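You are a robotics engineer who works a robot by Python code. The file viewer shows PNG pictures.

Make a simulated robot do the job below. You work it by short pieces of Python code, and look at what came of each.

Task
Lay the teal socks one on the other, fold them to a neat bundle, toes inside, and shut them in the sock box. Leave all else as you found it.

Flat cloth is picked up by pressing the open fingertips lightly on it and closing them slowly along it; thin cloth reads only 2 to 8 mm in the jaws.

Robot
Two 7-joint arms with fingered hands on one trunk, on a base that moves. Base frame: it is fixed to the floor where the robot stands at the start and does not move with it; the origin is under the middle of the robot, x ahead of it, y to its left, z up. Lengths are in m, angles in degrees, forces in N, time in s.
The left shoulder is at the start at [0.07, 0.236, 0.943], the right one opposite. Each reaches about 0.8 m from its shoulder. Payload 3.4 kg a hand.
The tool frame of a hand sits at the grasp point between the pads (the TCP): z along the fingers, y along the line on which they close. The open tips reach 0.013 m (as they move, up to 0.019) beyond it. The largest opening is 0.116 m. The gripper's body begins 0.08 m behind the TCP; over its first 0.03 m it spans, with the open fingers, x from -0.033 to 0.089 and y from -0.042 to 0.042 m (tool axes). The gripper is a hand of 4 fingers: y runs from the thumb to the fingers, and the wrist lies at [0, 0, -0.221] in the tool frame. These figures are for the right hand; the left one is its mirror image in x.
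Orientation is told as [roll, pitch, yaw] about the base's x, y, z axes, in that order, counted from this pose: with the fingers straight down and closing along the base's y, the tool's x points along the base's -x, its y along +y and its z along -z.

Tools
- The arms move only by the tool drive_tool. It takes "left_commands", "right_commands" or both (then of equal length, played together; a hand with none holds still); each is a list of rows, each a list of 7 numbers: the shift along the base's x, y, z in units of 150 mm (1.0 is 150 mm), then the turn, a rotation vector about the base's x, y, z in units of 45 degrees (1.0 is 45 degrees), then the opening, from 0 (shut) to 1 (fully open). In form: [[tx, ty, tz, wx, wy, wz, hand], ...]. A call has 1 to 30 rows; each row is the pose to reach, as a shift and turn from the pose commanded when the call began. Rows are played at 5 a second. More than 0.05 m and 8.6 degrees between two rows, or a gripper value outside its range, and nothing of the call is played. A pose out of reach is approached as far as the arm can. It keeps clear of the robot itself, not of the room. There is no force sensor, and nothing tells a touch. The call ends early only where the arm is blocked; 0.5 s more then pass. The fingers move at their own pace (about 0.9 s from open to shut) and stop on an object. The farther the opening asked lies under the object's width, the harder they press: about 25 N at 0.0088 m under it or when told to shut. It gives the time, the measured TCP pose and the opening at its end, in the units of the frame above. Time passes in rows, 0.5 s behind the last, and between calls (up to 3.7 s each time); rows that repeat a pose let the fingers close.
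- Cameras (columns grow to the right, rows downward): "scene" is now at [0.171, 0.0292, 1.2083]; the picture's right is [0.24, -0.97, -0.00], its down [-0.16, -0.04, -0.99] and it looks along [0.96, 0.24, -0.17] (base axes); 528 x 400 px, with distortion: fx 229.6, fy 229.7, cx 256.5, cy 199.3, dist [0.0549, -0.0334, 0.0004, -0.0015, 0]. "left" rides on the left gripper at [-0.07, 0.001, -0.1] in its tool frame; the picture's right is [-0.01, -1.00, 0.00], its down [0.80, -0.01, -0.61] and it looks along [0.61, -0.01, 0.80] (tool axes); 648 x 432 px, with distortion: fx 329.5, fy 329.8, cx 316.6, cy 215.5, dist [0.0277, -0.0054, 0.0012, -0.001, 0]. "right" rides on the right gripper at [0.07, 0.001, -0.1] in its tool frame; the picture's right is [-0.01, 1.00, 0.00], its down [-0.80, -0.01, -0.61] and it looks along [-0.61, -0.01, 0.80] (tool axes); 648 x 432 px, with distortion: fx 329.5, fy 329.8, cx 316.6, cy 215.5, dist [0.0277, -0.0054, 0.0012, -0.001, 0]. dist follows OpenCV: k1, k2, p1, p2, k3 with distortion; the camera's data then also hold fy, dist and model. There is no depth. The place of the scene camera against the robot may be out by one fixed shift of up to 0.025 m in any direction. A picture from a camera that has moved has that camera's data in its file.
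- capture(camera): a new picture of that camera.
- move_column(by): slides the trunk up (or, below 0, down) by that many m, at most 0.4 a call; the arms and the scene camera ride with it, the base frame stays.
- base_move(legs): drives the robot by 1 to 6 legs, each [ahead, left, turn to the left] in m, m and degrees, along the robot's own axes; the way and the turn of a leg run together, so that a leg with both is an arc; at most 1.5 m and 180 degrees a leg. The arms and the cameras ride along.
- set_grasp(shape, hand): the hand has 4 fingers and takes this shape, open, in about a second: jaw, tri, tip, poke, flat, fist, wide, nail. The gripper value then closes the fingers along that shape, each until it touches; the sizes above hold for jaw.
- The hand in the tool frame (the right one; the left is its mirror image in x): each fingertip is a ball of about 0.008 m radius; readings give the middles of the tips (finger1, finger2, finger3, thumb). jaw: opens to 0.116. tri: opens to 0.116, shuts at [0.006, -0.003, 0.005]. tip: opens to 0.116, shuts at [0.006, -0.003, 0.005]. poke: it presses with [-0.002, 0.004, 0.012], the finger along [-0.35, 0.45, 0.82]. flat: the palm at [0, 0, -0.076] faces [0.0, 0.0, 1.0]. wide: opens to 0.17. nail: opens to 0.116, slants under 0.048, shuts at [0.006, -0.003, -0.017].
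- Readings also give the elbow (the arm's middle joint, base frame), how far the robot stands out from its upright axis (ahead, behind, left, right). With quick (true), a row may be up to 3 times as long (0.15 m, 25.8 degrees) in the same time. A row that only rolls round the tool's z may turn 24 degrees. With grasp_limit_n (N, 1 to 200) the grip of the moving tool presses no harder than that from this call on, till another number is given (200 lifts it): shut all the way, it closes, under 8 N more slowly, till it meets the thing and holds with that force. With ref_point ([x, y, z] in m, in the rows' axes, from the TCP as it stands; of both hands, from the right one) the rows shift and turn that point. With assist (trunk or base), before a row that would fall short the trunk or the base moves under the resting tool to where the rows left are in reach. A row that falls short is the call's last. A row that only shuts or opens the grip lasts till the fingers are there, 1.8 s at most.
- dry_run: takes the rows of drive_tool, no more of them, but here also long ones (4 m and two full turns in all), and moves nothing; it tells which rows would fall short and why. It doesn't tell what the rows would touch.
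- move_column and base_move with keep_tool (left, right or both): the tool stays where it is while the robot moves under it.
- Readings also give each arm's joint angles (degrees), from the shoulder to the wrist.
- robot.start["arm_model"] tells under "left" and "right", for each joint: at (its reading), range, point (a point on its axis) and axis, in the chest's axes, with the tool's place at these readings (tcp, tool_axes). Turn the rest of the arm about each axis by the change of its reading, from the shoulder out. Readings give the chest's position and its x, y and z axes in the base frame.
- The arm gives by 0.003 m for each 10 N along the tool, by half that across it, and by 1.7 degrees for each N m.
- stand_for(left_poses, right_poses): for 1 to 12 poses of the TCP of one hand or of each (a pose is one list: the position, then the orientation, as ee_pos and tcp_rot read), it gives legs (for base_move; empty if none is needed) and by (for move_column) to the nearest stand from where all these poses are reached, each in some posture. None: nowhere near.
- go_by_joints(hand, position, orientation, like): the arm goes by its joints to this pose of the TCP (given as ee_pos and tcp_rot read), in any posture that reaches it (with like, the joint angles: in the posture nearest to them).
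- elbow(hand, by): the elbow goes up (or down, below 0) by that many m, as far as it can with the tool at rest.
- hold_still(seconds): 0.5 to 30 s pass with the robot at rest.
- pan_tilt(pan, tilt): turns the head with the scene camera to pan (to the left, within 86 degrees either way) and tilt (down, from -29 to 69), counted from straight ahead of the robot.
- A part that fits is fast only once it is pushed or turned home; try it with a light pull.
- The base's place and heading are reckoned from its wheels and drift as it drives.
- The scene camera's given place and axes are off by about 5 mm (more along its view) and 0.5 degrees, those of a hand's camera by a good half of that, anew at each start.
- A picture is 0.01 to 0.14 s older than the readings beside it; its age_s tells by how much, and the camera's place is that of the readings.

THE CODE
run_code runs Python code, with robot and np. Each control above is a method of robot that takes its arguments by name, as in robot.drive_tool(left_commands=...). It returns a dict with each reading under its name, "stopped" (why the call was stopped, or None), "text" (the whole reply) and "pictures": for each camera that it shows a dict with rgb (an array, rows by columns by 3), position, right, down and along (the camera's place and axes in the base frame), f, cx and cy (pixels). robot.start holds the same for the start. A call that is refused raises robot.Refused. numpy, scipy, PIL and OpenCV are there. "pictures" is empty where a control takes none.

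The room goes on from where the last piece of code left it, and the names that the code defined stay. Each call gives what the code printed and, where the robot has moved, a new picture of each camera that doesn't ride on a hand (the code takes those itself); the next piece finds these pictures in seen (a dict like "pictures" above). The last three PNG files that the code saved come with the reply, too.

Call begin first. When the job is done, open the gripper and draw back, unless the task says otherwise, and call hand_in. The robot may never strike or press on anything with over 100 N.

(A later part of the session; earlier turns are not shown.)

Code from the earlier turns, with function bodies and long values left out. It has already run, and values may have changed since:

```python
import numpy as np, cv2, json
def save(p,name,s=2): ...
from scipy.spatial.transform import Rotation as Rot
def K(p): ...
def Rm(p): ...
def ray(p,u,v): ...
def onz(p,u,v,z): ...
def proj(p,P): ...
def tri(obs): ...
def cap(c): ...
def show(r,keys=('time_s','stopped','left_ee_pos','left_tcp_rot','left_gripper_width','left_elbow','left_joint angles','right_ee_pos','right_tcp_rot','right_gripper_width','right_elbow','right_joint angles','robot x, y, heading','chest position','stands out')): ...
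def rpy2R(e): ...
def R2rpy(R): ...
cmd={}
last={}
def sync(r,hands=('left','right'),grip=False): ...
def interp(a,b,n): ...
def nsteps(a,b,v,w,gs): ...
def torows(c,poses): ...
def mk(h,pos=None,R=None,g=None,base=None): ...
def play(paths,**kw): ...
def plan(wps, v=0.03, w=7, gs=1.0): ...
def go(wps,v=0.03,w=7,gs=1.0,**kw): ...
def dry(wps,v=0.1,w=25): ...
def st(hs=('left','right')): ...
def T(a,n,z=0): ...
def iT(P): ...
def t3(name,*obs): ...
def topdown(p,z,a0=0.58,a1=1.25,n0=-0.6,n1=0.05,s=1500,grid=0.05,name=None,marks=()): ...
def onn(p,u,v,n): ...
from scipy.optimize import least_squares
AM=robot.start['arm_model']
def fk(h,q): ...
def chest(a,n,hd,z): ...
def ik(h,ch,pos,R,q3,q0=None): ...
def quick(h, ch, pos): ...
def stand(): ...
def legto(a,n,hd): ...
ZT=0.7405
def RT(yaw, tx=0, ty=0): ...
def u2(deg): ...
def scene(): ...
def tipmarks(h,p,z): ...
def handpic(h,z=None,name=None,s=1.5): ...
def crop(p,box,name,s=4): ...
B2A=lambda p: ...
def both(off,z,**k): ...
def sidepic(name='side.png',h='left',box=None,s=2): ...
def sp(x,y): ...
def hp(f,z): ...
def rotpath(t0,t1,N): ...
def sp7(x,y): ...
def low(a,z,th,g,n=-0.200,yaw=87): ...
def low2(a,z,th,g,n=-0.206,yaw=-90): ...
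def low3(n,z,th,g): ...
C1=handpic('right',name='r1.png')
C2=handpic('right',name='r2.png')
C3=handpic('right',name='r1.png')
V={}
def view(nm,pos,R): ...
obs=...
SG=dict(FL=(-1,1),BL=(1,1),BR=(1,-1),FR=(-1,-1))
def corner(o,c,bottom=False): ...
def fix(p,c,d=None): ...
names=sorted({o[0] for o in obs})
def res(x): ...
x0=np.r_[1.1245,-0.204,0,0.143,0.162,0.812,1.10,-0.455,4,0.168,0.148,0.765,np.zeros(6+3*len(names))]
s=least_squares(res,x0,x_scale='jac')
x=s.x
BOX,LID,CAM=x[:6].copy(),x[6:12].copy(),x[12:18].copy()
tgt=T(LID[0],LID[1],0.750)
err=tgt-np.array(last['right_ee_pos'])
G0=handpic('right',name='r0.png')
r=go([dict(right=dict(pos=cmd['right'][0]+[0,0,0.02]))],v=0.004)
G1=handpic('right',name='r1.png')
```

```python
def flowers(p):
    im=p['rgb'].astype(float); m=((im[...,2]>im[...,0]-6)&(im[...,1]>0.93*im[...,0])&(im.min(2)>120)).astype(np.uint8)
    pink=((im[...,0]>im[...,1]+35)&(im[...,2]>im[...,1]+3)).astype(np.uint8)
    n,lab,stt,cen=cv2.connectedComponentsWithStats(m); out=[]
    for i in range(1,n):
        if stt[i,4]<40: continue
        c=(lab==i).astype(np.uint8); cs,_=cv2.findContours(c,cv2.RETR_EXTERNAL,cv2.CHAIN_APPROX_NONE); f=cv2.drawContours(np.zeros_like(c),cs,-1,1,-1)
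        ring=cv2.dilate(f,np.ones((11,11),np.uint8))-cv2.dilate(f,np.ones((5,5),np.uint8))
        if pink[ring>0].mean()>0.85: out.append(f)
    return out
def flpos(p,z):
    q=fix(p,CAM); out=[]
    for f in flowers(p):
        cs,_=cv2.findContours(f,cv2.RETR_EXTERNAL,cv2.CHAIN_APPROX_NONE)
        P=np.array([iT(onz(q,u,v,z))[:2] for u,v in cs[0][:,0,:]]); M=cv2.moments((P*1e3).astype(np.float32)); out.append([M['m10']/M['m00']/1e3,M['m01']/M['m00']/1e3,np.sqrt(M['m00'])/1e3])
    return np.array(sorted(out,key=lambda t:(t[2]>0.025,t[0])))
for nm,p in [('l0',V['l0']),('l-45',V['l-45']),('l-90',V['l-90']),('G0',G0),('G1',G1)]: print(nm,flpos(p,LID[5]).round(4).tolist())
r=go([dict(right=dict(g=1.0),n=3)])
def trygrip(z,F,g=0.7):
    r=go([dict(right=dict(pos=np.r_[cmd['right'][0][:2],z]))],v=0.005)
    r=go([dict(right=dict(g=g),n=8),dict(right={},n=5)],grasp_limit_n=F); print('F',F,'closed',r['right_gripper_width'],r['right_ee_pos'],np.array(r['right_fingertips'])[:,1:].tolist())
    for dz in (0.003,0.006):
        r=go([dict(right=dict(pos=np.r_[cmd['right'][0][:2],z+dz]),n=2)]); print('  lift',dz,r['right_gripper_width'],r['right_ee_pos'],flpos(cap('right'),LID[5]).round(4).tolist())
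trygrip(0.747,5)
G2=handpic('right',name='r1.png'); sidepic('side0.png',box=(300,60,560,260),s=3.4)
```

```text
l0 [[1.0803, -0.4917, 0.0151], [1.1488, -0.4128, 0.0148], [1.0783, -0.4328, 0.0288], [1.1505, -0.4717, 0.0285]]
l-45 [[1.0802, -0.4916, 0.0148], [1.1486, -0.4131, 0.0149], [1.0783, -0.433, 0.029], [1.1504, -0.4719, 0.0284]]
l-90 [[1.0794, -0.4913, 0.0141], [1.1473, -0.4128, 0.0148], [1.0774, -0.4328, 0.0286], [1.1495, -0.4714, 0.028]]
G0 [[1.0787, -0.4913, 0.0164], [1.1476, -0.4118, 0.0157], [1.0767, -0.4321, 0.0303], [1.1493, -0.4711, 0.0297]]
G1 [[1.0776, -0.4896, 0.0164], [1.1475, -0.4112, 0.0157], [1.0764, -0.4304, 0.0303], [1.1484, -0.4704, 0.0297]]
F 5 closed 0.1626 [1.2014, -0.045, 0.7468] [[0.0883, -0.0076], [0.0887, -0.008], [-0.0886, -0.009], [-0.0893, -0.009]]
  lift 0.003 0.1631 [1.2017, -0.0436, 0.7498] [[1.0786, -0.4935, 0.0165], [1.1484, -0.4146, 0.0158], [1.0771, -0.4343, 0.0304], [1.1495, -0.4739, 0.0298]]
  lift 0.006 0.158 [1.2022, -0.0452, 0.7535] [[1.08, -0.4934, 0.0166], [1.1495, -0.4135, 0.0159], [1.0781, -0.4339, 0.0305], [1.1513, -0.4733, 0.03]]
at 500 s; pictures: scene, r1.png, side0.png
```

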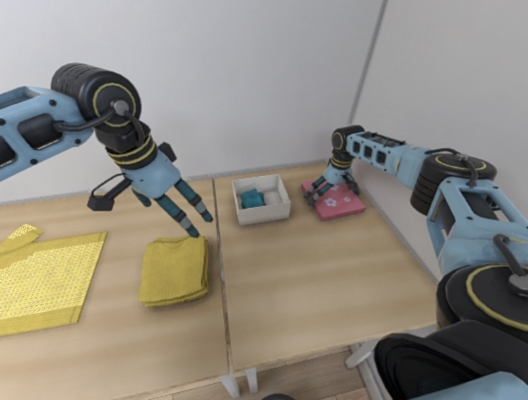

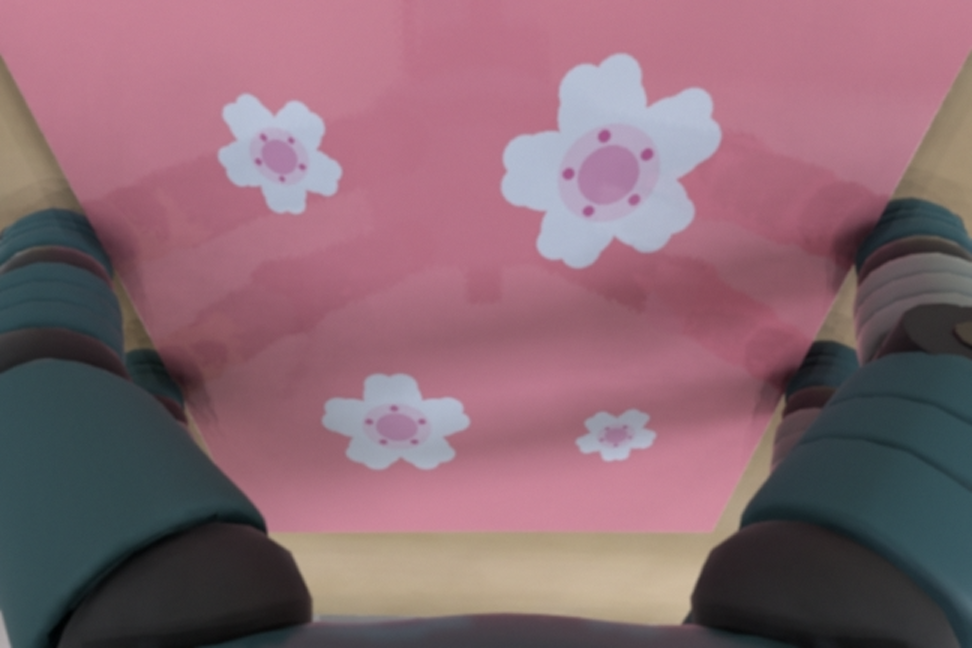

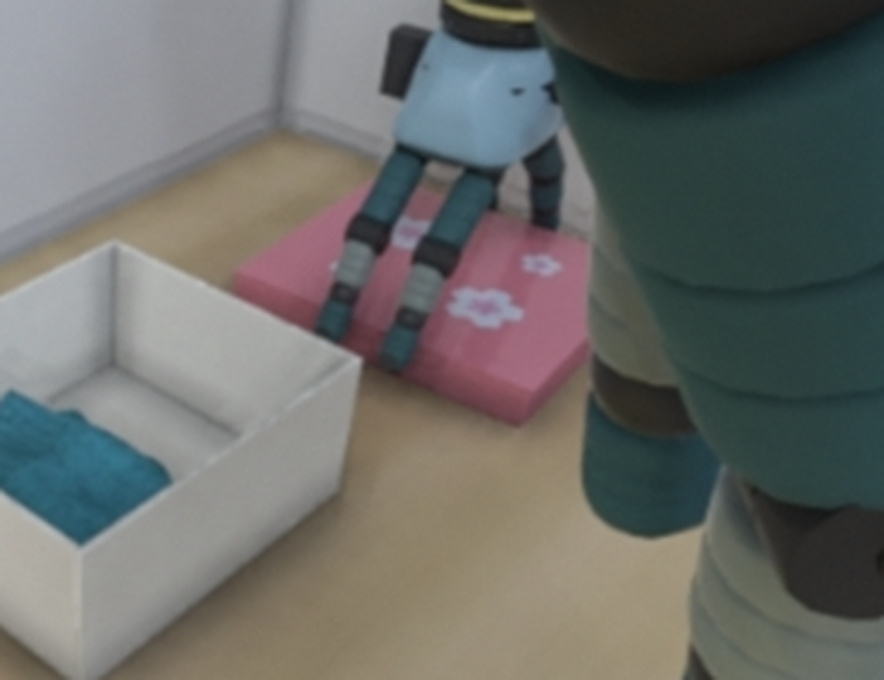

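```python
r=go([dict(right=dict(g=1.0),n=4)]); 
r=go([dict(right=dict(pos=T(LID[0],LID[1],0.749)))],v=0.004)
r=go([dict(right=dict(g=0.86),n=8),dict(right={},n=4)],grasp_limit_n=5); st(['right'])
r=go([dict(left=dict(pos=T(0.80,0.15,1.0),R=RT(60,0,0)))])
r=go([dict(right=dict(pos=T(1.085,-0.43,0.749)))],v=0.004); st(['right']); print(iT(last['right_elbow']), flpos(cap('right'),LID[5]).round(4).tolist())
s0=stand(); lg=legto(s0[0]-0.165,s0[1]+0.02,s0[2]); print(lg)
r=robot.base_move(legs=[lg]); sync(r); cmd['right'][0][2]=r['right_ee_pos'][2]; print(r['stopped'],stand(),iT(last['right_elbow']),iT(cmd['right'][0])); st(['right'])
Rp=handpic('right'); print(flpos(Rp,LID[5]).round(4).tolist())
```

```text
right pos [ 1.199  -0.0437  0.7504] cmd [ 1.2015 -0.0438  0.749 ] rot [0.0, 0.1, 25.4] w 0.1571 elb [0.9242, -0.153, 1.052] q [61.6, 65.3, -73.4, 49.6, 87.3, -75.2, -87.7]
right pos [ 1.165  -0.0332  0.7507] cmd [ 1.1666 -0.033   0.749 ] rot [0.0, 0.1, 25.4] w 0.157 elb [0.9131, -0.1897, 1.0617] q [58.2, 72.5, -73.5, 66.0, 87.1, -73.3, -78.1]
[ 0.79315211 -0.49055828  1.0617    ] [[1.0494, -0.4678, 0.0162], [1.1183, -0.3893, 0.0155], [1.0477, -0.4091, 0.0301], [1.1196, -0.4481, 0.0293]]
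[-0.1412415460907419, 0.08761178949146531, 0.0]
None [ 0.27323014 -0.09370108 25.1       ] [ 0.63258215 -0.46829764  1.0622    ] [ 0.92206512 -0.407117    0.7517    ]
right pos [ 1.0057 -0.0672  0.7517] cmd [ 1.0057 -0.0672  0.7517] rot [-0.2, -0.1, 25.6] w 0.1552 elb [0.7546, -0.2237, 1.0622] q [58.4, 72.5, -73.5, 66.0, 87.0, -73.5, -78.0]
[[0.8865, -0.446, 0.0163], [0.9551, -0.3677, 0.0159], [0.8849, -0.3874, 0.0301], [0.9566, -0.4264, 0.0295]]
at 513 s; pictures: scene, right.png
```

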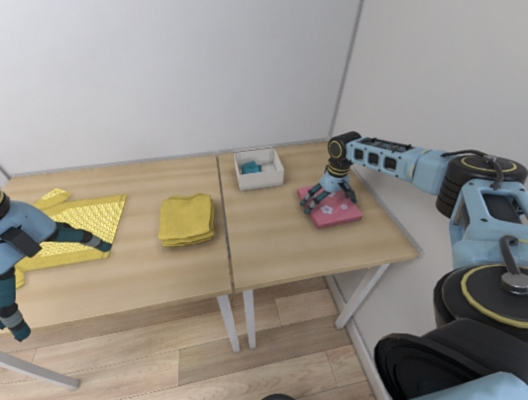

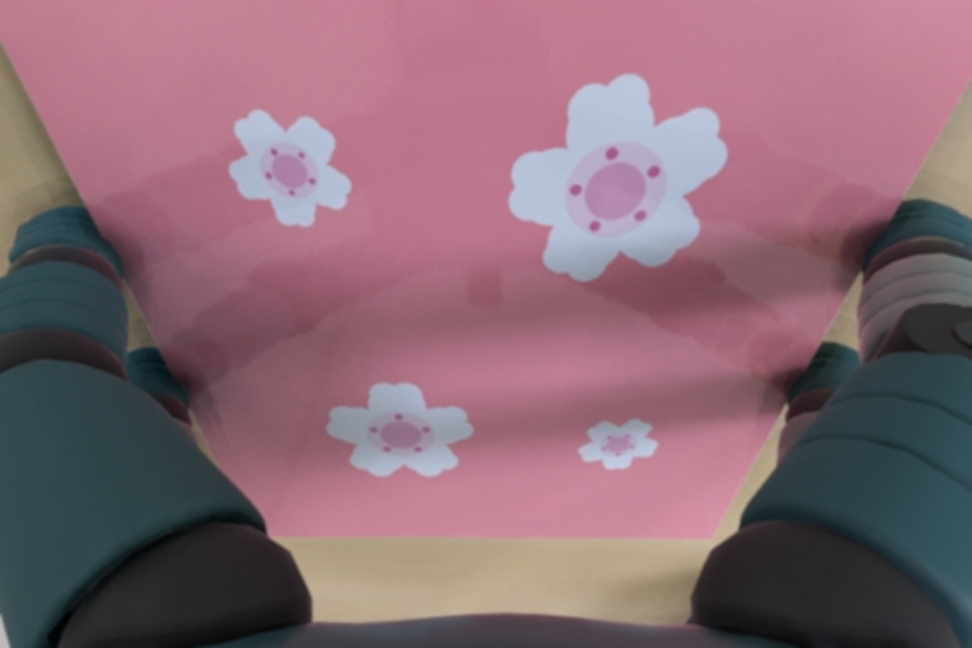

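```python
wp=[dict(right=dict(pos=T(0.92,-0.33,0.749),R=RT(-10))),dict(right=dict(pos=T(0.925,-0.209,0.749),R=RT(BOX[2]-90)))]
print(dry(wp)); r=go(wp,v=0.008,w=4); st(['right']); print(iT(last['right_elbow']))
Rp=handpic('right'); print(flpos(Rp,LID[5]).round(4).tolist())
r=go([dict(right=dict(g=1.0),n=4)],grasp_limit_n=200); r=go([dict(right=dict(pos=cmd['right'][0]+[0,0,0.12]))],v=0.012)
r=robot.set_grasp(shape='jaw',hand='right'); cmd['right'][2]=1.0; st()
```

```text
every row is in reach
right fingertips at the last pose, as now bent (base frame): [[1.013, 0.167, 0.756], [1.026, 0.132, 0.755], [0.868, 0.07, 0.755], [0.855, 0.106, 0.754]]
right pos [0.9396 0.1195 0.7519] cmd [0.9407 0.12   0.749 ] rot [-0.2, -0.2, -68.1] w 0.1517 elb [0.7715, -0.131, 1.0307] q [62.5, 51.7, -71.4, 69.5, 75.5, -81.0, 39.3]
[ 0.68016822 -0.38696827  1.0307    ]
[[0.8846, -0.1758, 0.0164], [0.96, -0.2486, 0.0159], [0.9009, -0.2472, 0.0298], [0.9436, -0.177, 0.0303]]
left pos [0.5368 0.3771 0.9993] cmd [0.5364 0.3765 0.9999] rot [0.0, -0.1, 80.0] w 0.116 elb [0.2474, 0.4713, 1.1821] q [107.5, 33.5, -90.6, 102.2, -73.8, 95.7, 14.4]
right pos [0.9409 0.1185 0.8692] cmd [0.9407 0.12   0.869 ] rot [-0.1, -0.1, -68.4] w 0.1681 elb [0.7788, -0.1411, 1.0704] q [73.1, 55.6, -68.0, 76.5, 78.8, -95.4, 42.0]
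at 525 s; pictures: scene, right.png
```

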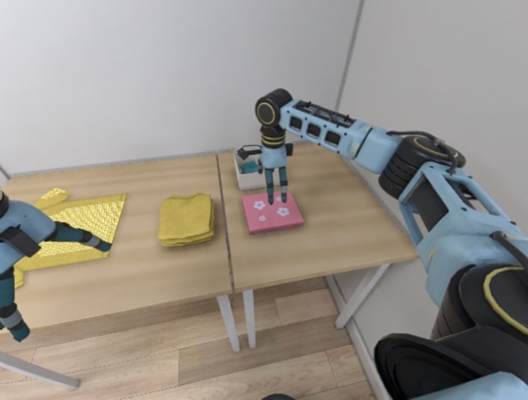

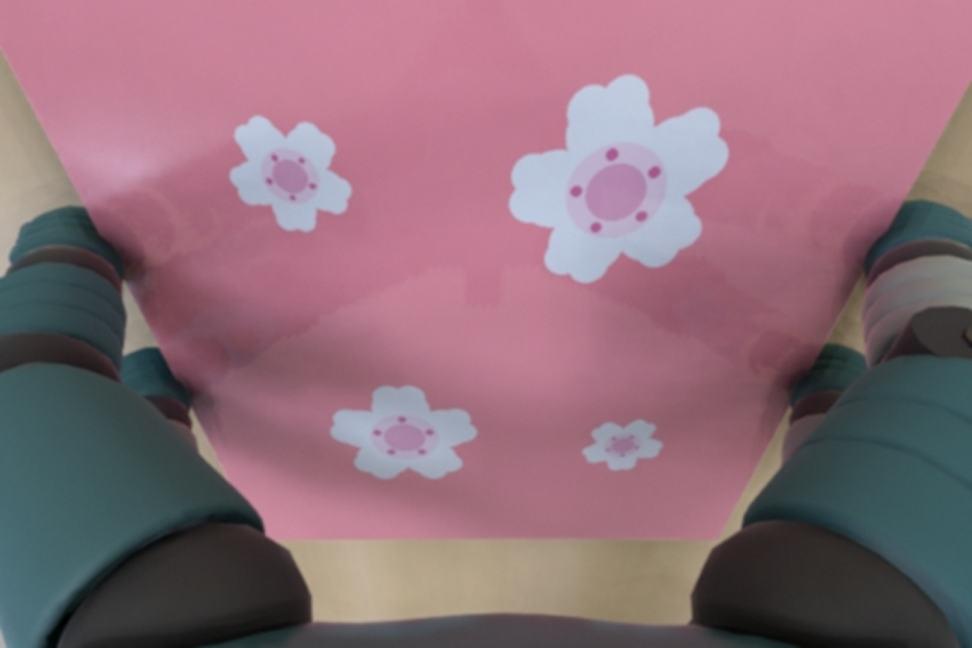

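```python
def side_pose(h,c,yaw,zc,gap,th=26,lean=6,g=0.0):
    sg=1 if h=='left' else -1
    R=rpy2R([0,0,90+yaw+20])@Rot.from_euler('XY',[th,sg*lean],degrees=True).as_matrix()
    P=T(*(np.array(c)+sg*(LID[3]/2+0.008+gap)*u2(yaw+90)),zc)
    return dict(pos=P-R@np.array([sg*0.019,0,0.005]),R=R,g=g)
for stn in [(0.465,-0.10,0,1.13),(0.465,-0.12,-3,1.13),(0.465,-0.10,-3,1.17),(0.465,-0.08,-5,1.13)]:
    ch=chest(*stn); print(stn)
    for nm,c,z in [('pick',(0.922,-0.21),0.755),('pick up',(0.95,-0.21),0.845),('over',BOX[:2],0.845),('on',BOX[:2],0.805)]:
        o=[]
        for h in ('left','right'):
            sp_=side_pose(h,c,1.3,z,0); q,e,el=ik(h,ch,sp_['pos'],sp_['R'],-110); o+=[round(e,3),q[[1,3,5,6]].round(0)]
        print(' ',nm,*o,el.round(3))
```

```text
(0.465, -0.1, 0, 1.13)
  pick 0.0 [ 20. 104.  67. 100.] 0.0 [  64.  119.  -49. -109.] [ 0.669 -0.571  1.089]
  pick up 0.0 [ 21. 107.  66.  96.] 0.0 [  66.  121.  -56. -118.] [ 0.669 -0.574  1.129]
  over 0.0 [ 4. 54. 54. 56.] 0.0 [  36.   70.  -48. -145.] [ 0.77  -0.475  1.13 ]
  on 0.0 [ 2. 49. 51. 56.] 0.0 [  34.   67.  -44. -145.] [ 0.773 -0.467  1.109]
(0.465, -0.12, -3, 1.13)
  pick 0.0 [ 28. 110.  67. 101.] 0.0 [  56.  116.  -51. -107.] [ 0.678 -0.58   1.084]
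  pick up 0.0 [ 29. 113.  67.  96.] 0.0 [  57.  118.  -56. -114.] [ 0.681 -0.582  1.131]
  over 0.0 [14. 63. 54. 60.] 0.0 [  28.   65.  -48. -145.] [ 0.769 -0.475  1.128]
  on 0.0 [12. 60. 51. 60.] 0.0 [  26.   61.  -45. -145.] [ 0.772 -0.467  1.106]
(0.465, -0.1, -3, 1.17)
  pick 0.0 [ 23. 102.  65. 101.] 0.0 [  56.  111.  -46. -108.] [ 0.671 -0.56   1.108]
  pick up 0.0 [ 24. 107.  66.  98.] 0.0 [  59.  115.  -52. -116.] [ 0.673 -0.567  1.152]
  over 0.0 [ 8. 56. 51. 60.] 0.0 [  28.   61.  -44. -148.] [ 0.767 -0.457  1.146]
  on 0.0 [ 6. 50. 48. 59.] 0.0 [  25.   56.  -41. -150.] [ 0.769 -0.445  1.124]
(0.465, -0.08, -5, 1.13)
  pick 0.0 [ 23. 106.  69. 104.] 0.0 [  59.  114.  -47. -115.] [ 0.649 -0.556  1.089]
  pick up 0.0 [ 23. 109.  68. 100.] 0.0 [  60.  116.  -54. -122.] [ 0.652 -0.558  1.131]
  over 0.0 [10. 60. 55. 63.] 0.0 [  28.   61.  -48. -153.] [ 0.756 -0.446  1.126]
  on 0.0 [ 8. 56. 52. 63.] 0.0 [  26.   57.  -44. -154.] [ 0.759 -0.438  1.104]
at 525 s; pictures: none, as the robot has not moved
```

```python
st()
print(stand())
print(BOX, LID)
p=scene()
```

```text
left pos [0.5368 0.3771 0.9993] cmd [0.5364 0.3765 0.9999] rot [0.0, -0.1, 80.0] w 0.116 elb [0.2474, 0.4713, 1.1821] q [107.5, 33.5, -90.6, 102.2, -73.8, 95.7, 14.4]
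right pos [0.9409 0.1185 0.8692] cmd [0.9407 0.12   0.869 ] rot [-0.1, -0.1, -68.4] w 0.1681 elb [0.7788, -0.1411, 1.0704] q [73.1, 55.6, -68.0, 76.5, 78.8, -95.4, 42.0]
[ 0.27310197 -0.09376084 25.1       ]
[ 1.12560795 -0.20437595  1.32906518  0.14049033  0.16132967  0.81265273] [ 1.11406534 -0.45213457  5.15468668  0.16925404  0.14960833  0.76411843]
at 525 s; pictures: none, as the robot has not moved
```

```python
ps=cap('scene'); pr=cap('right')
from PIL import Image
Image.fromarray(ps['rgb']).resize((1056,800)).save('s.png'); Image.fromarray(pr['rgb']).save('r.png')
print({k:v for k,v in last.items() if k!='text'})
```

```text
{'stopped': None, 'time_s': 523.6, 'left_ee_pos': [0.5368, 0.3771, 0.9993], 'left_tcp_rot': [0.0, -0.1, 80.0], 'left_gripper_width': 0.116, 'left_shape': 'jaw', 'left_fingertips': [[-0.019, 0.0654, 0.0047], [0.0192, 0.0658, 0.005], [0.0191, -0.0655, 0.0053], [-0.018, -0.0662, 0.0052]], 'left_joint angles': [107.5, 33.5, -90.6, 102.2, -73.8, 95.7, 14.4], 'left_elbow': [0.2474, 0.4713, 1.1821], 'right_ee_pos': [0.9409, 0.1185, 0.8692], 'right_tcp_rot': [-0.1, -0.1, -68.4], 'right_gripper_width': 0.1681, 'right_shape': 'wide', 'right_fingertips': [[0.0198, 0.093, -0.0125], [-0.0191, 0.0924, -0.0115], [-0.019, -0.0945, -0.0132], [0.0186, -0.0937, -0.0134]], 'right_joint angles': [73.1, 55.6, -68.0, 76.5, 78.8, -95.4, 42.0], 'right_elbow': [0.7788, -0.1411, 1.0704], 'trunk travel left (down, up)': [-0.618, 0.322], 'robot x, y, heading': [0.2887, 0.0053, 45.1], 'stands out': [0.647, 0.263, 0.422, 0.516], 'chest position': [0.2926, 0.0059, 1.1094], 'chest axes': [[0.7067, 0.7075, -0.003], [-0.7075, 0.7067, 0.0008], [0.0027, 0.0015, 1.0]], 'head pan, tilt': [-35.1, 45.0], "right joints allow a turn about the tool's z of": [130.0, -210.0], "left joints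 allow a turn about the tool's z of": [180.0, -160.0]}
at 525 s; pictures: s.png, r.png
```

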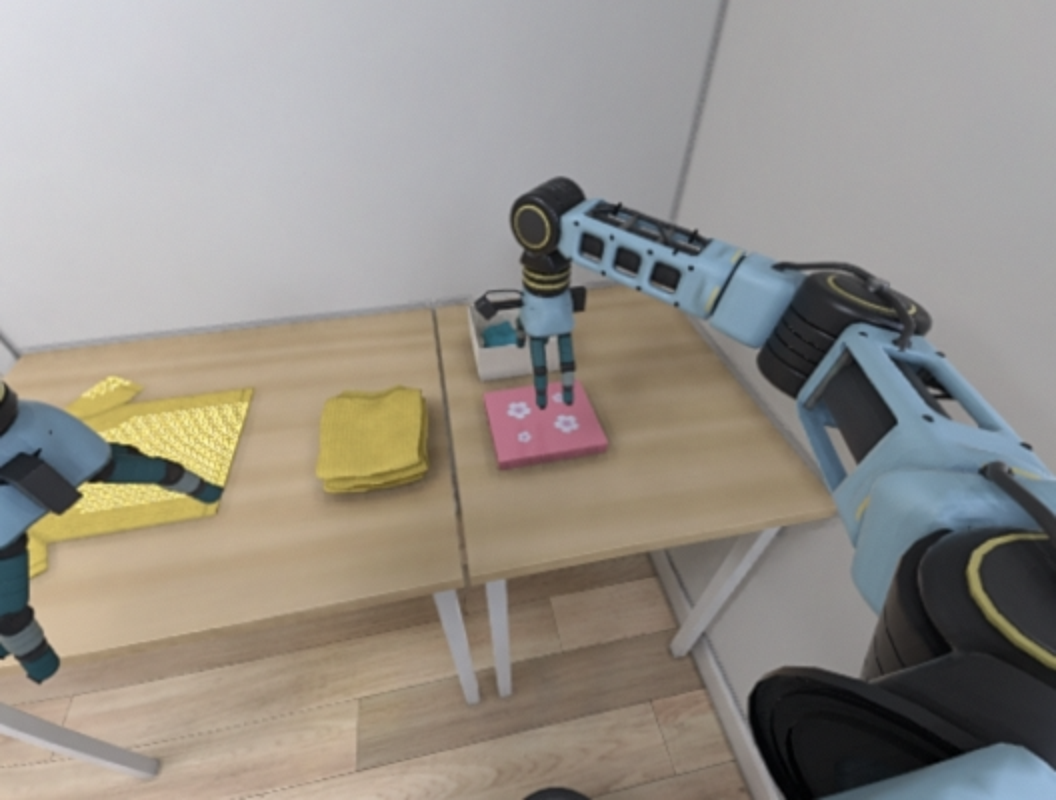

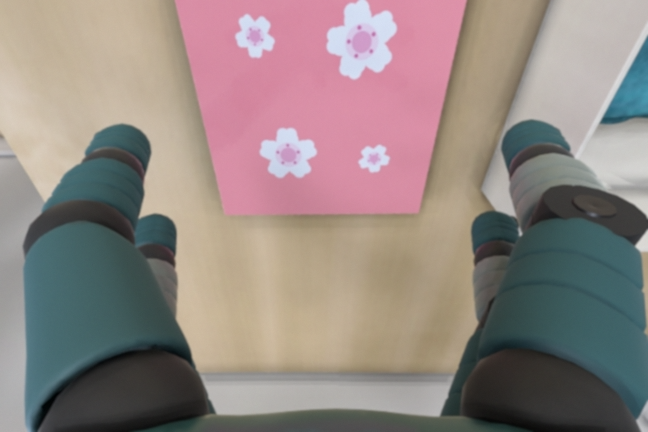

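```python
LC=np.array([0.922,-0.212]); BC=BOX[:2]
for (a,n,hd,z) in [(0.30,-0.08,-5,1.13),(0.33,-0.07,-5,1.13),(0.33,-0.05,-8,1.13),(0.36,-0.05,-8,1.15),(0.30,-0.05,-5,1.13)]:
    ch=chest(a,n,hd,z); print('stand',a,n,hd,z)
    for nm,c,zc in [('pick',LC,0.755),('lift',LC,0.85)]:
        for h,q3s in (('right',(-50,-70,-90)),('left',(-70,-90))):
            sp=side_pose(h,c,1.3,zc,0)
            for q3 in q3s:
                q,e,el=ik(h,ch,sp['pos'],sp['R'],q3)
                print('  ',nm,h,q3,q.round(0),round(e,3),el.round(3))
print(AM['right']['range'],AM['left']['range'])
```

```text
stand 0.3 -0.08 -5 1.13
   pick right -50 [  48.   27.  -50.   67.   46.  -63. -160.] 0.0 [ 0.538 -0.443  0.975]
   pick right -70 [  58.   32.  -70.   67.   58.  -56. -153.] 0.0 [ 0.55  -0.462  1.011]
   pick right -90 [  70.   34.  -90.   67.   70.  -48. -148.] 0.0 [ 0.563 -0.469  1.047]
   pick left -70 [  57.   10.  -70.   64. -143.   67.   58.] 0.0 [0.624 0.151 0.99 ]
   pick left -90 [  69.   12.  -90.   64. -129.   60.   67.] 0.0 [0.644 0.157 1.032]
   lift right -50 [  56.   32.  -50.   77.   51.  -75. -156.] 0.0 [ 0.548 -0.463  1.008]
   lift right -70 [  68.   37.  -70.   77.   64.  -66. -150.] 0.0 [ 0.553 -0.483  1.051]
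   lift right -90 [  80.   39.  -90.   77.   75.  -57. -146.] 0.0 [ 0.56  -0.49   1.093]
   lift left -70 [  66.   14.  -70.   74. -135.   78.   60.] 0.0 [0.643 0.168 1.031]
   lift left -90 [  80.   16.  -90.   74. -120.   68.   68.] 0.0 [0.657 0.176 1.083]
stand 0.33 -0.07 -5 1.13
   pick right -50 [  44.   34.  -50.   78.   47.  -64. -156.] 0.0 [ 0.543 -0.46   0.97 ]
   pick right -70 [  56.   39.  -70.   78.   57.  -56. -149.] 0.0 [ 0.557 -0.48   1.01 ]
   pick right -90 [  69.   41.  -90.   78.   66.  -48. -143.] 0.0 [ 0.572 -0.487  1.049]
   pick left -70 [  54.   12.  -70.   72. -147.   71.   63.] 0.0 [0.647 0.17  0.978]
   pick left -90 [  67.   14.  -90.   72. -133.   63.   73.] 0.0 [0.672 0.177 1.026]
   lift right -50 [  52.   38.  -50.   87.   53.  -75. -152.] 0.0 [ 0.555 -0.479  1.006]
   lift right -70 [  66.   44.  -70.   87.   63.  -67. -146.] 0.0 [ 0.561 -0.498  1.051]
   lift right -90 [  80.   46.  -90.   87.   72.  -58. -142.] 0.0 [ 0.568 -0.504  1.094]
   lift left -70 [  64.   15.  -70.   81. -138.   81.   65.] 0.0 [0.669 0.184 1.022]
   lift left -90 [  79.   18.  -90.   81. -123.   71.   74.] 0.0 [0.686 0.193 1.08 ]
stand 0.33 -0.05 -8 1.13
   pick right -50 [  46.   30.  -50.   73.   48.  -64. -161.] 0.0 [ 0.536 -0.437  0.971]
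   pick right -70 [  57.   36.  -70.   73.   59.  -56. -154.] 0.0 [ 0.548 -0.458  1.01 ]
   pick right -90 [  69.   37.  -90.   73.   69.  -48. -149.] 0.0 [ 0.561 -0.466  1.048]
   pick left -70 [  54.   13.  -70.   73. -147.   72.   66.] 0.0 [0.659 0.178 0.979]
   pick left -90 [  67.   15.  -90.   73. -133.   64.   75.] 0.0 [0.684 0.184 1.027]
   lift right -50 [  54.   35.  -50.   82.   53.  -75. -157.] 0.0 [ 0.546 -0.458  1.006]
   lift right -70 [  67.   40.  -70.   82.   65.  -66. -151.] 0.0 [ 0.551 -0.478  1.05 ]
   lift right -90 [  80.   42.  -90.   82.   75.  -57. -147.] 0.0 [ 0.557 -0.485  1.093]
   lift left -70 [  64.   16.  -70.   82. -138.   82.   67.] 0.0 [0.682 0.191 1.022]
   lift left -90 [  79.   19.  -90.   82. -123.   72.   76.] 0.0 [0.699 0.199 1.081]
stand 0.36 -0.05 -8 1.15
   pick right -50 [  40.   34.  -50.   80.   46.  -62. -158.] 0.0 [ 0.541 -0.451  0.981]
   pick right -70 [  52.   40.  -70.   80.   55.  -54. -150.] 0.0 [ 0.556 -0.473  1.021]
   pick right -90 [  66.   42.  -90.   80.   63.  -46. -144.] 0.0 [ 0.573 -0.481  1.06 ]
   pick left -70 [  49.   15.  -70.   79. -152.   73.   69.] 0.0 [0.675 0.187 0.98 ]
   pick left -90 [  64.   17.  -90.   79. -139.   66.   80.] 0.0 [0.706 0.193 1.031]
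   lift right -50 [  49.   40.  -50.   90.   52.  -74. -153.] 0.0 [ 0.551 -0.474  1.016]
   lift right -70 [  62.   45.  -70.   90.   62.  -65. -147.] 0.0 [ 0.559 -0.494  1.061]
   lift right -90 [  77.   47.  -90.   90.   70.  -56. -143.] 0.0 [ 0.568 -0.501  1.104]
   lift left -70 [  59.   18.  -70.   89. -142.   84.   71.] 0.0 [0.702 0.2   1.023]
   lift left -90 [  76.   21.  -90.   89. -128.   74.   81.] 0.0 [0.724 0.208 1.085]
stand 0.3 -0.05 -5 1.13
   pick right -50 [  48.   30.  -50.   66.   50.  -62. -163.] 0.0 [ 0.533 -0.426  0.98 ]
   pick right -70 [  59.   35.  -70.   66.   62.  -55. -157.] 0.0 [ 0.544 -0.444  1.015]
   pick right -90 [  70.   37.  -90.   66.   73.  -47. -153.] 0.0 [ 0.556 -0.45   1.05 ]
   pick left -70 [  58.    4.  -70.   57. -145.   67.   58.] 0.0 [0.624 0.151 0.993]
   pick left -90 [  69.    6.  -90.   57. -129.   60.   66.] 0.0 [0.643 0.157 1.032]
   lift right -50 [  56.   35.  -50.   76.   55.  -73. -159.] 0.0 [ 0.541 -0.447  1.014]
   lift right -70 [  68.   40.  -70.   76.   66.  -65. -154.] 0.0 [ 0.545 -0.465  1.054]
   lift right -90 [  80.   42.  -90.   76.   77.  -57. -151.] 0.0 [ 0.551 -0.471  1.094]
   lift left -70 [  67.    8.  -70.   68. -137.   78.   60.] 0.0 [0.645 0.169 1.033]
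   lift left -90 [  80.   10.  -90.   68. -120.   69.   68.] 0.0 [0.658 0.177 1.083]
[[-66.0, 170.0], [-23.0, 147.0], [-147.0, 147.0], [2.0, 144.0], [-164.0, 164.0], [-115.0, 115.0], [-172.0, 172.0]] [[-66.0, 170.0], [-23.0, 147.0], [-147.0, 147.0], [2.0, 144.0], [-164.0, 164.0], [-115.0, 115.0], [-172.0, 172.0]]
at 525 s; pictures: none, as the robot has not moved
```

```python
ch=chest(0.33,-0.07,-5,1.13)
for pos,R in [(T(0.92,-0.2,0.92),RT(0)),(T(0.92,-0.2,0.92),RT(0,0,-15)),(T(0.92,-0.2,0.92),RT(0,0,15)),(T(0.92,-0.2,0.90),RT(45)),(T(0.92,-0.2,0.90),RT(90,20))]:
    for q3 in (-50,-70,-90):
        q,e,el=ik('right',ch,pos,R,q3); print(q.round(0),round(e,3),el.round(3))
print(dry([dict(right=dict(pos=T(0.92,-0.2,0.92),R=RT(0)))]))
print(legto(0.33,-0.07,-5))
```

```text
[  75.    1.  -50.   45.   51. -105.  -62.] 0.0 [ 0.647 -0.32   1.08 ]
[ 83.   6. -70.  45.  71. -98. -58.] 0.0 [ 0.649 -0.335  1.106]
[ 91.   7. -90.  45.  91. -91. -57.] 0.0 [ 0.65  -0.341  1.136]
[  65.   12.  -50.   73.   45. -100.  -53.] 0.0 [ 0.628 -0.367  1.035]
[ 77.  18. -70.  73.  63. -91. -45.] 0.0 [ 0.634 -0.395  1.082]
[ 90.  21. -90.  73.  79. -80. -42.] 0.0 [ 0.635 -0.403  1.132]
[  87.  -11.  -50.   11.   53. -102.  -75.] 0.131 [ 0.647 -0.261  1.134]
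[  89.  -10.  -70.   11.   73. -100.  -74.] 0.131 [ 0.647 -0.261  1.134]
[ 91.  -9. -90.  11.  94. -98. -74.] 0.131 [ 0.647 -0.261  1.134]
[  73.    2.  -50.   45.   49. -103. -107.] 0.0 [ 0.644 -0.32   1.069]
[  81.    6.  -70.   45.   70.  -97. -103.] 0.0 [ 0.648 -0.336  1.096]
[  89.    7.  -90.   45.   89.  -89. -102.] 0.0 [ 0.65  -0.341  1.126]
[  60.   14.  -50.   79.   40.  -96. -141.] 0.0 [ 0.616 -0.378  1.012]
[  73.   21.  -70.   79.   57.  -87. -132.] 0.0 [ 0.625 -0.407  1.064]
[  87.   24.  -90.   79.   72.  -76. -127.] 0.0 [ 0.63  -0.417  1.118]
every row is in reach
right fingertips at the last pose, as now bent (base frame): [[0.892, 0.182, 0.916], [0.928, 0.195, 0.915], [0.973, 0.069, 0.916], [0.939, 0.056, 0.914]]
[0.061604420486623554, -0.0026190336102840696, -30.1]
at 525 s; pictures: scene
```

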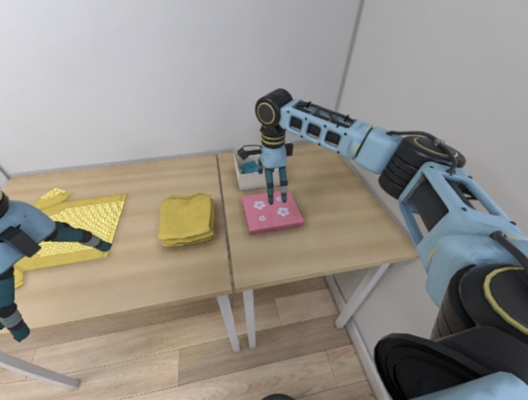

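```python
r=go([dict(right=dict(pos=T(0.90,-0.21,0.92),R=RT(0)))])
print(r['stopped'],iT(last['right_elbow']).round(3))
r=robot.base_move(legs=[legto(0.33,-0.07,-5)],keep_tool='right'); print(r['stopped']); sync(r)
r=robot.pan_tilt(pan=-10,tilt=45); sync(r)
st(); print(stand(), iT(last['right_elbow']).round(3), iT(last['left_ee_pos']).round(3), iT(last['right_ee_pos']).round(3), last['chest position'])
```

```text
None [ 0.675 -0.418  1.085]
None
left pos [0.7458 0.2322 0.9985] cmd [0.7458 0.2322 0.9985] rot [0.0, 0.1, 49.6] w 0.116 elb [0.5454, 0.4601, 1.1837] q [107.4, 33.6, -90.7, 102.5, -74.0, 95.4, 14.5]
right pos [0.9173 0.1075 0.9209] cmd [0.9173 0.1075 0.9209] rot [0.2, 0.2, 19.8] w 0.1156 elb [0.7449, -0.1416, 1.0912] q [84.2, 12.8, -73.2, 61.2, 77.5, -100.6, -48.8]
[ 0.33141334 -0.08880568 -5.1       ] [ 0.652 -0.388  1.091] [ 0.78  -0.037  0.998] [ 0.899 -0.213  0.921] [0.3486, 0.0349, 1.1125]
at 534 s; pictures: scene
```

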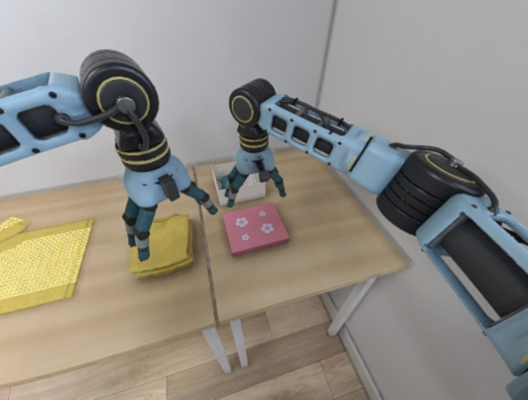

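```python
r=robot.base_move(legs=[[0,0.018,0]],keep_tool='right'); print(r['stopped']); sync(r); print(stand())
r=robot.move_column(by=0.02,keep_tool='right'); sync(r); print(last['chest position'])
view('m1',T(0.88,-0.21,0.86),RT(0))
Image.fromarray(cv2.resize(V['m1']['rgb'],None,fx=2,fy=2,interpolation=cv2.INTER_CUBIC)).save('m1.png')
view('m2',T(0.98,-0.21,0.91),RT(0,0,-8))
Image.fromarray(cv2.resize(V['m2']['rgb'],None,fx=2,fy=2,interpolation=cv2.INTER_CUBIC)).save('m2.png')
print(flpos(V['m1'],0.7641)); print(flpos(V['m2'],0.7641))
```

```text
None
[ 0.33908357 -0.06626998 -5.2       ]
[0.3443, 0.0519, 1.1304]
m1 [ 0.636 -0.398  1.067] None
m2 [ 0.657 -0.305  1.119] None
[[ 0.88627852 -0.17676487  0.01549205]
 [ 0.96053302 -0.24937511  0.01494097]
 [ 0.90182048 -0.24770296  0.02901707]
 [ 0.94493312 -0.17842995  0.02887646]]
[[ 0.95792737 -0.17952267  0.01362679]
 [ 0.96196995 -0.25035027  0.01535517]]
at 541 s; pictures: scene, m1.png, m2.png
```

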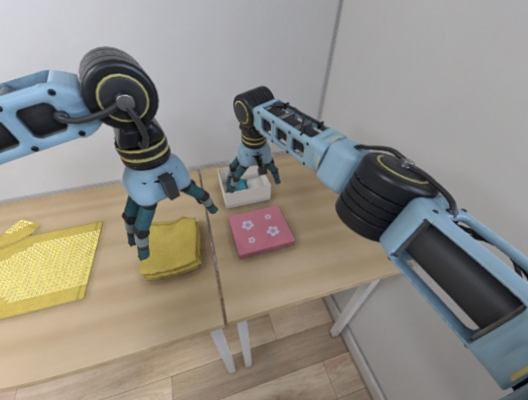

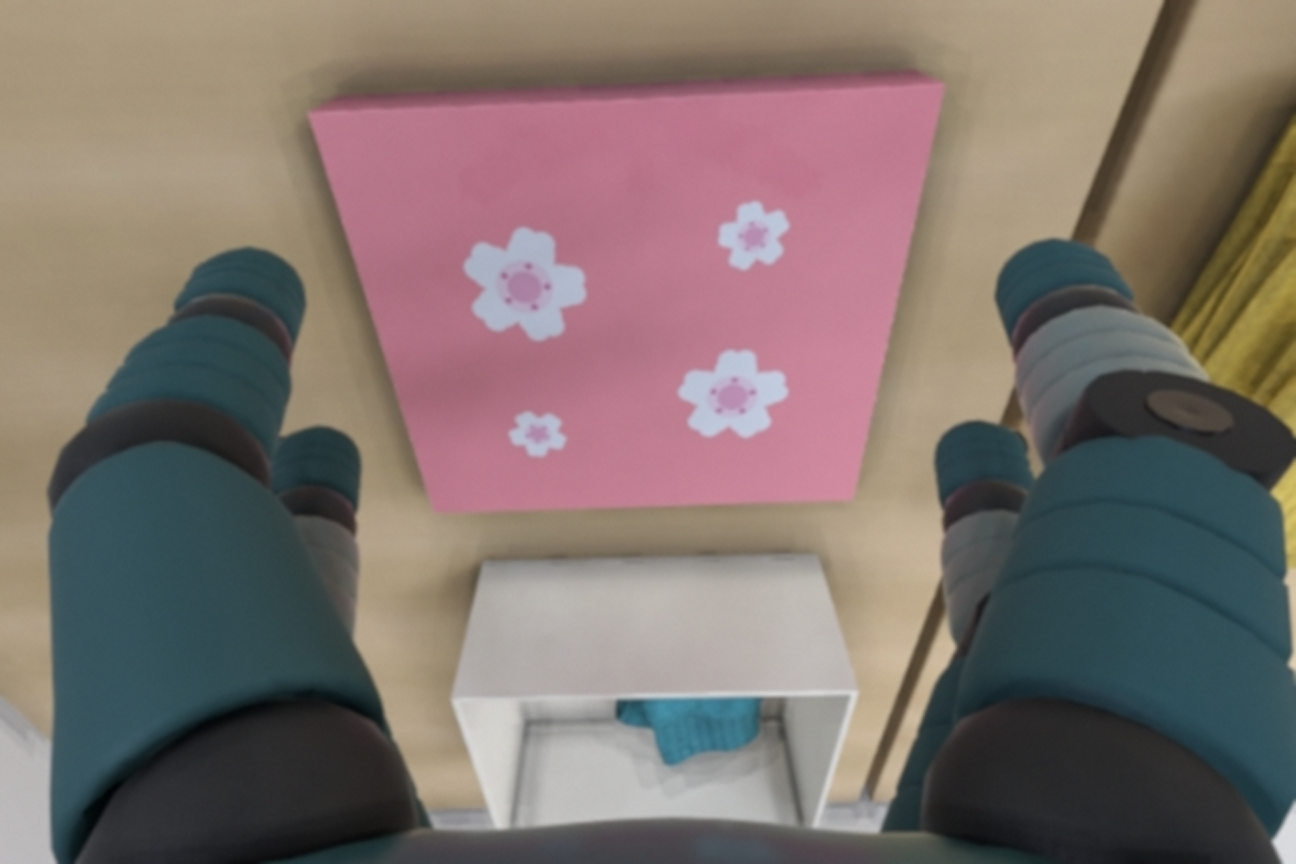

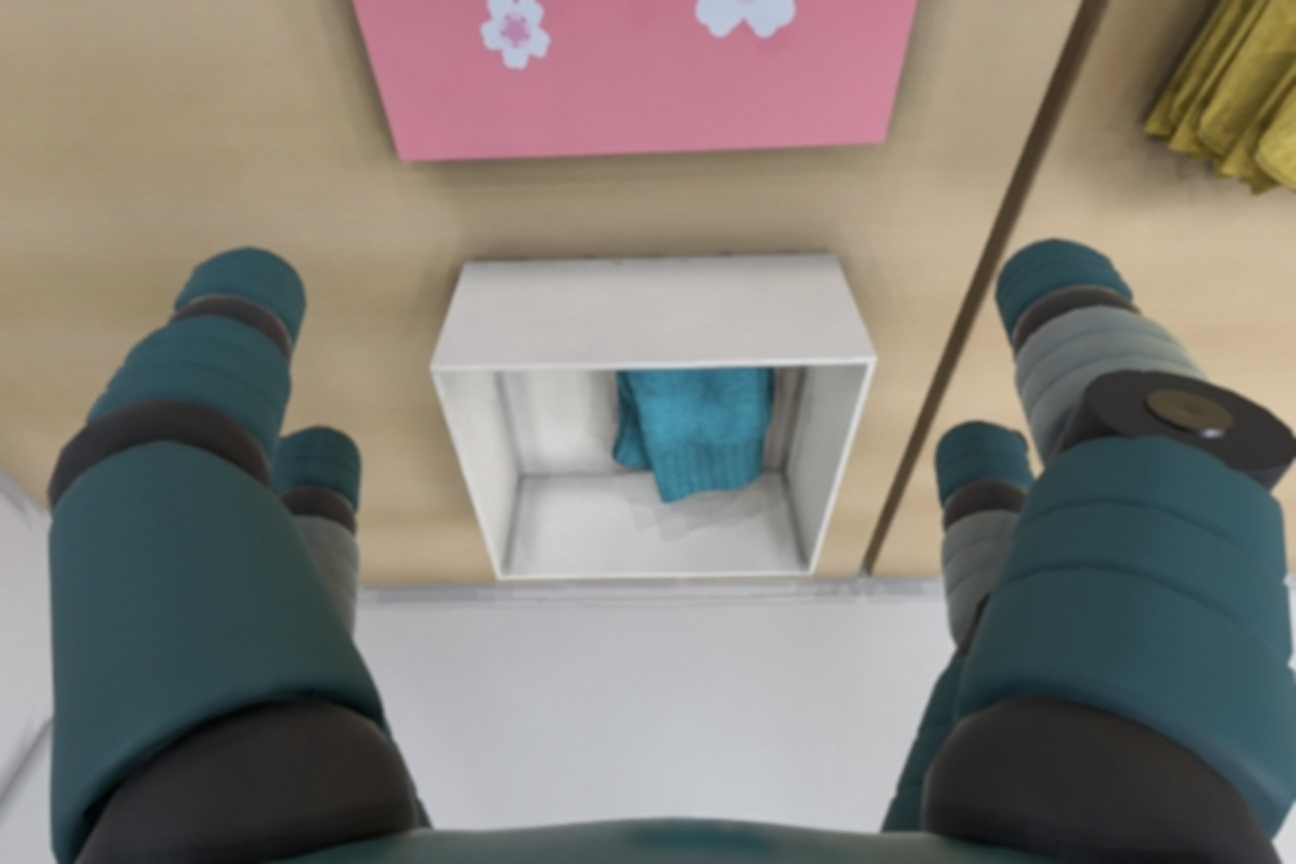

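```python
def px(p,u,v,z,s=2): return iT(onz(fix(p,CAM),(u+0.5)/s-0.5,(v+0.5)/s-0.5,z))[:2]
def rect(P):
    FR,FL,BL,BR=P; c=np.mean(P,0); dn=(FL-FR+BL-BR)/2; da=(BL-FL+BR-FR)/2
    return c.round(4), round(np.degrees(np.arctan2(da[1],da[0])),2), round(np.degrees(np.arctan2(dn[1],dn[0]))-90,2), np.linalg.norm(da).round(4), np.linalg.norm(dn).round(4)
L=np.array([px(V['m1'],u,v,0.7641) for u,v in [(309,114),(944,83),(854,499),(433,513)]]); print(L.round(4),rect(L))
print([px(V['m2'],u,v,0.7641).round(4) for u,v in [(885,142),(400,162)]])
B=np.array([px(V['m2'],u,v,0.8127) for u,v in [(430,368),(878,357),(813,575),(498,579)]]); print(B.round(4),rect(B))
print([px(V['m1'],u,v,0.8127).round(4) for u,v in [(452,697),(859,691)]])
print([px(V['m1'],u,v,ZT).round(4) for u,v in [(483,561),(819,554)]],[px(V['m2'],u,v,ZT).round(4) for u,v in [(464,263),(834,253)]])
print([iT(corner(BOX,c))[:2].round(4) for c in ('FR','FL','BL','BR')])
```

```text
[[ 0.8516 -0.2994]
 [ 0.8459 -0.131 ]
 [ 0.9954 -0.1255]
 [ 1.0006 -0.2958]] (array([ 0.9234, -0.2129]), np.float64(1.75), np.float64(1.83), np.float64(0.1493), np.float64(0.1695))
[array([ 0.9969, -0.1263]), array([ 1.0026, -0.2969])]
[[ 1.0569 -0.2885]
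 [ 1.0532 -0.1266]
 [ 1.1965 -0.1233]
 [ 1.1988 -0.2856]] (array([ 1.1264, -0.206 ]), np.float64(1.25), np.float64(1.07), np.float64(0.1427), np.float64(0.1621))
[array([ 1.0542, -0.2869]), array([ 1.0529, -0.1259])]
[array([ 1.0565, -0.288 ]), array([ 1.0541, -0.1248])] [array([ 1.0575, -0.2891]), array([ 1.0539, -0.1269])]
[array([ 1.0573, -0.2866]), array([ 1.0535, -0.1254]), array([ 1.194 , -0.1221]), array([ 1.1977, -0.2834])]
at 541 s; pictures: none, as the robot has not moved
```

```python
LC=np.array([0.924,-0.2133]); LY=1.8; BC=np.array([1.126,-0.206]); BY=1.25
def both(c,yaw,zc,gap,**k): return dict(left=side_pose('left',c,yaw,zc,gap,**k),right=side_pose('right',c,yaw,zc,gap,**k))
wp=[dict(right=dict(pos=T(0.92,-0.27,0.92),R=RT(20,8),g=0)), dict(right=side_pose('right',LC,LY,0.87,0.025))]
print(dry(wp))
r=go(wp); print(r['stopped'],iT(last['right_elbow']).round(3))
wp=[dict(left=side_pose('left',LC,LY,0.87,0.025))]
t=dry(wp); print(t)
if 'every row' in t:
    r=go(wp); print(r['stopped'],iT(last['left_elbow']).round(3))
st()
handpic('left',name='l.png'); handpic('right',name='r.png')
```

```text
every row is in reach
right fingertips at the last pose, as now bent (base frame): [[0.946, -0.051, 0.837], [0.931, -0.016, 0.841], [1.041, 0.028, 0.899], [1.057, -0.005, 0.895]]
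None [ 0.558 -0.518  1.085]
every row is in reach
left fingertips at the last pose, as now bent (base frame): [[0.83, 0.238, 0.838], [0.843, 0.202, 0.841], [0.953, 0.246, 0.899], [0.941, 0.281, 0.896]]
None [0.7   0.217 1.137]
left pos [0.8901 0.2413 0.8726] cmd [0.8891 0.2423 0.8727] rot [-26.2, 5.2, 109.2] w 0.0102 elb [0.5831, 0.4435, 1.1374] q [91.7, 23.1, -103.3, 90.0, -114.1, 65.7, 80.7]
right pos [ 0.9929 -0.0134  0.871 ] cmd [ 0.9909 -0.0121  0.8727] rot [-26.2, -5.5, 114.6] w 0.0001 elb [0.7024, -0.2972, 1.0854] q [73.8, 49.6, -79.0, 88.6, 70.9, -62.8, -148.3]
at 547 s; pictures: scene, l.png, r.png
```

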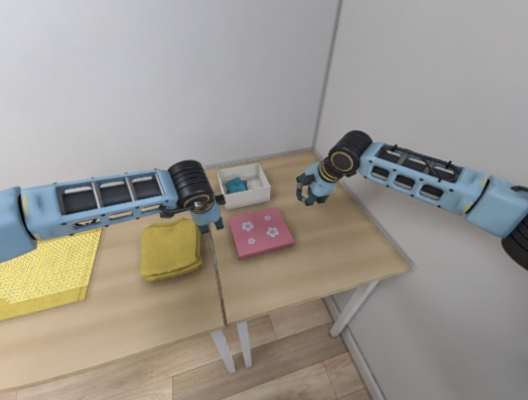

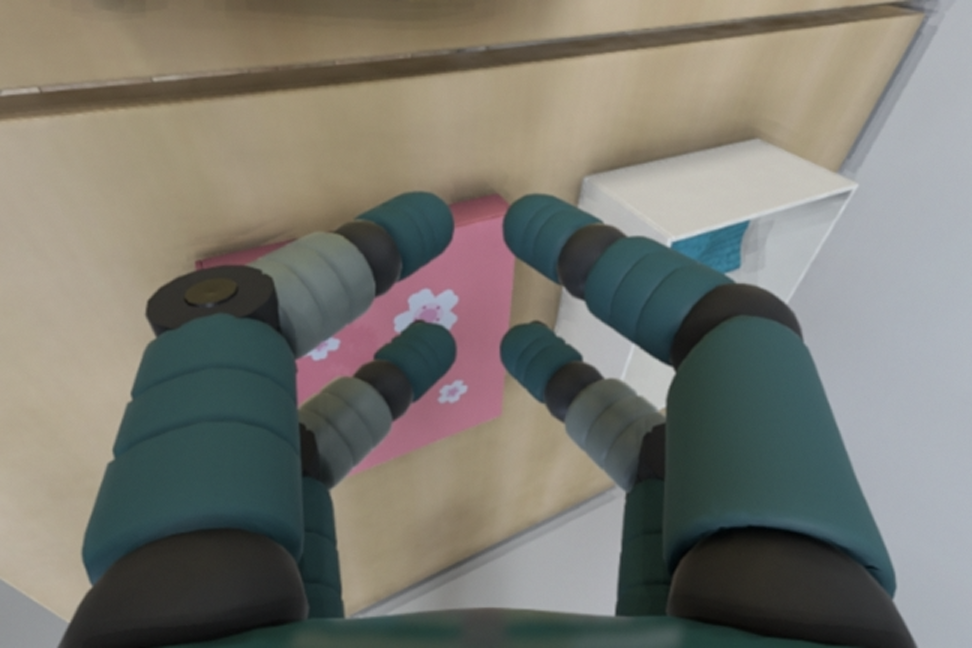

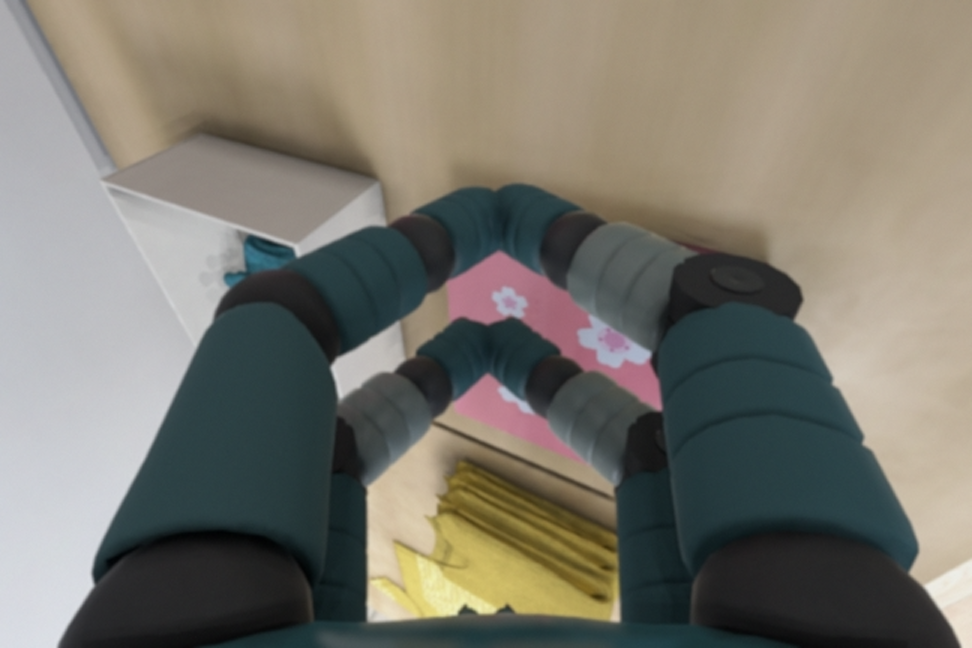

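```python
def tips(h):
    R=rpy2R(last[h+'_tcp_rot']); P=np.array(last[h+'_ee_pos']); return np.array([iT(P+R@np.array(t)) for t in last[h+'_fingertips']]).round(4)
r=go([both(LC,LY,0.785,0.012)],v=0.015); print(r['stopped'])
r=robot.hold_still(seconds=0.6); last.update({k:v for k,v in r.items() if k!='pictures'})
for h in ('left','right'): print(h,tips(h), iT(last[h+'_elbow']).round(3), (iT(last[h+'_ee_pos'])-iT(cmd[h][0])).round(4))
handpic('left',name='l.png'); handpic('right',name='r.png')
p=scene(); crop(p,(130,150,350,300),'s.png',5)
```

```text
None
left [[ 0.9161 -0.0717  0.7799]
 [ 0.9168 -0.1104  0.784 ]
 [ 0.9259 -0.1092  0.789 ]
 [ 0.9245 -0.0731  0.786 ]] [0.7   0.189 1.092] [ 0.0009 -0.001   0.0007]
right [[ 0.9243 -0.3573  0.779 ]
 [ 0.9229 -0.3197  0.7829]
 [ 0.9308 -0.3193  0.7876]
 [ 0.9318 -0.3558  0.7842]] [ 0.569 -0.5    1.052] [ 0.0013 -0.0009 -0.0002]
at 551 s; pictures: scene, l.png, r.png, s.png
```

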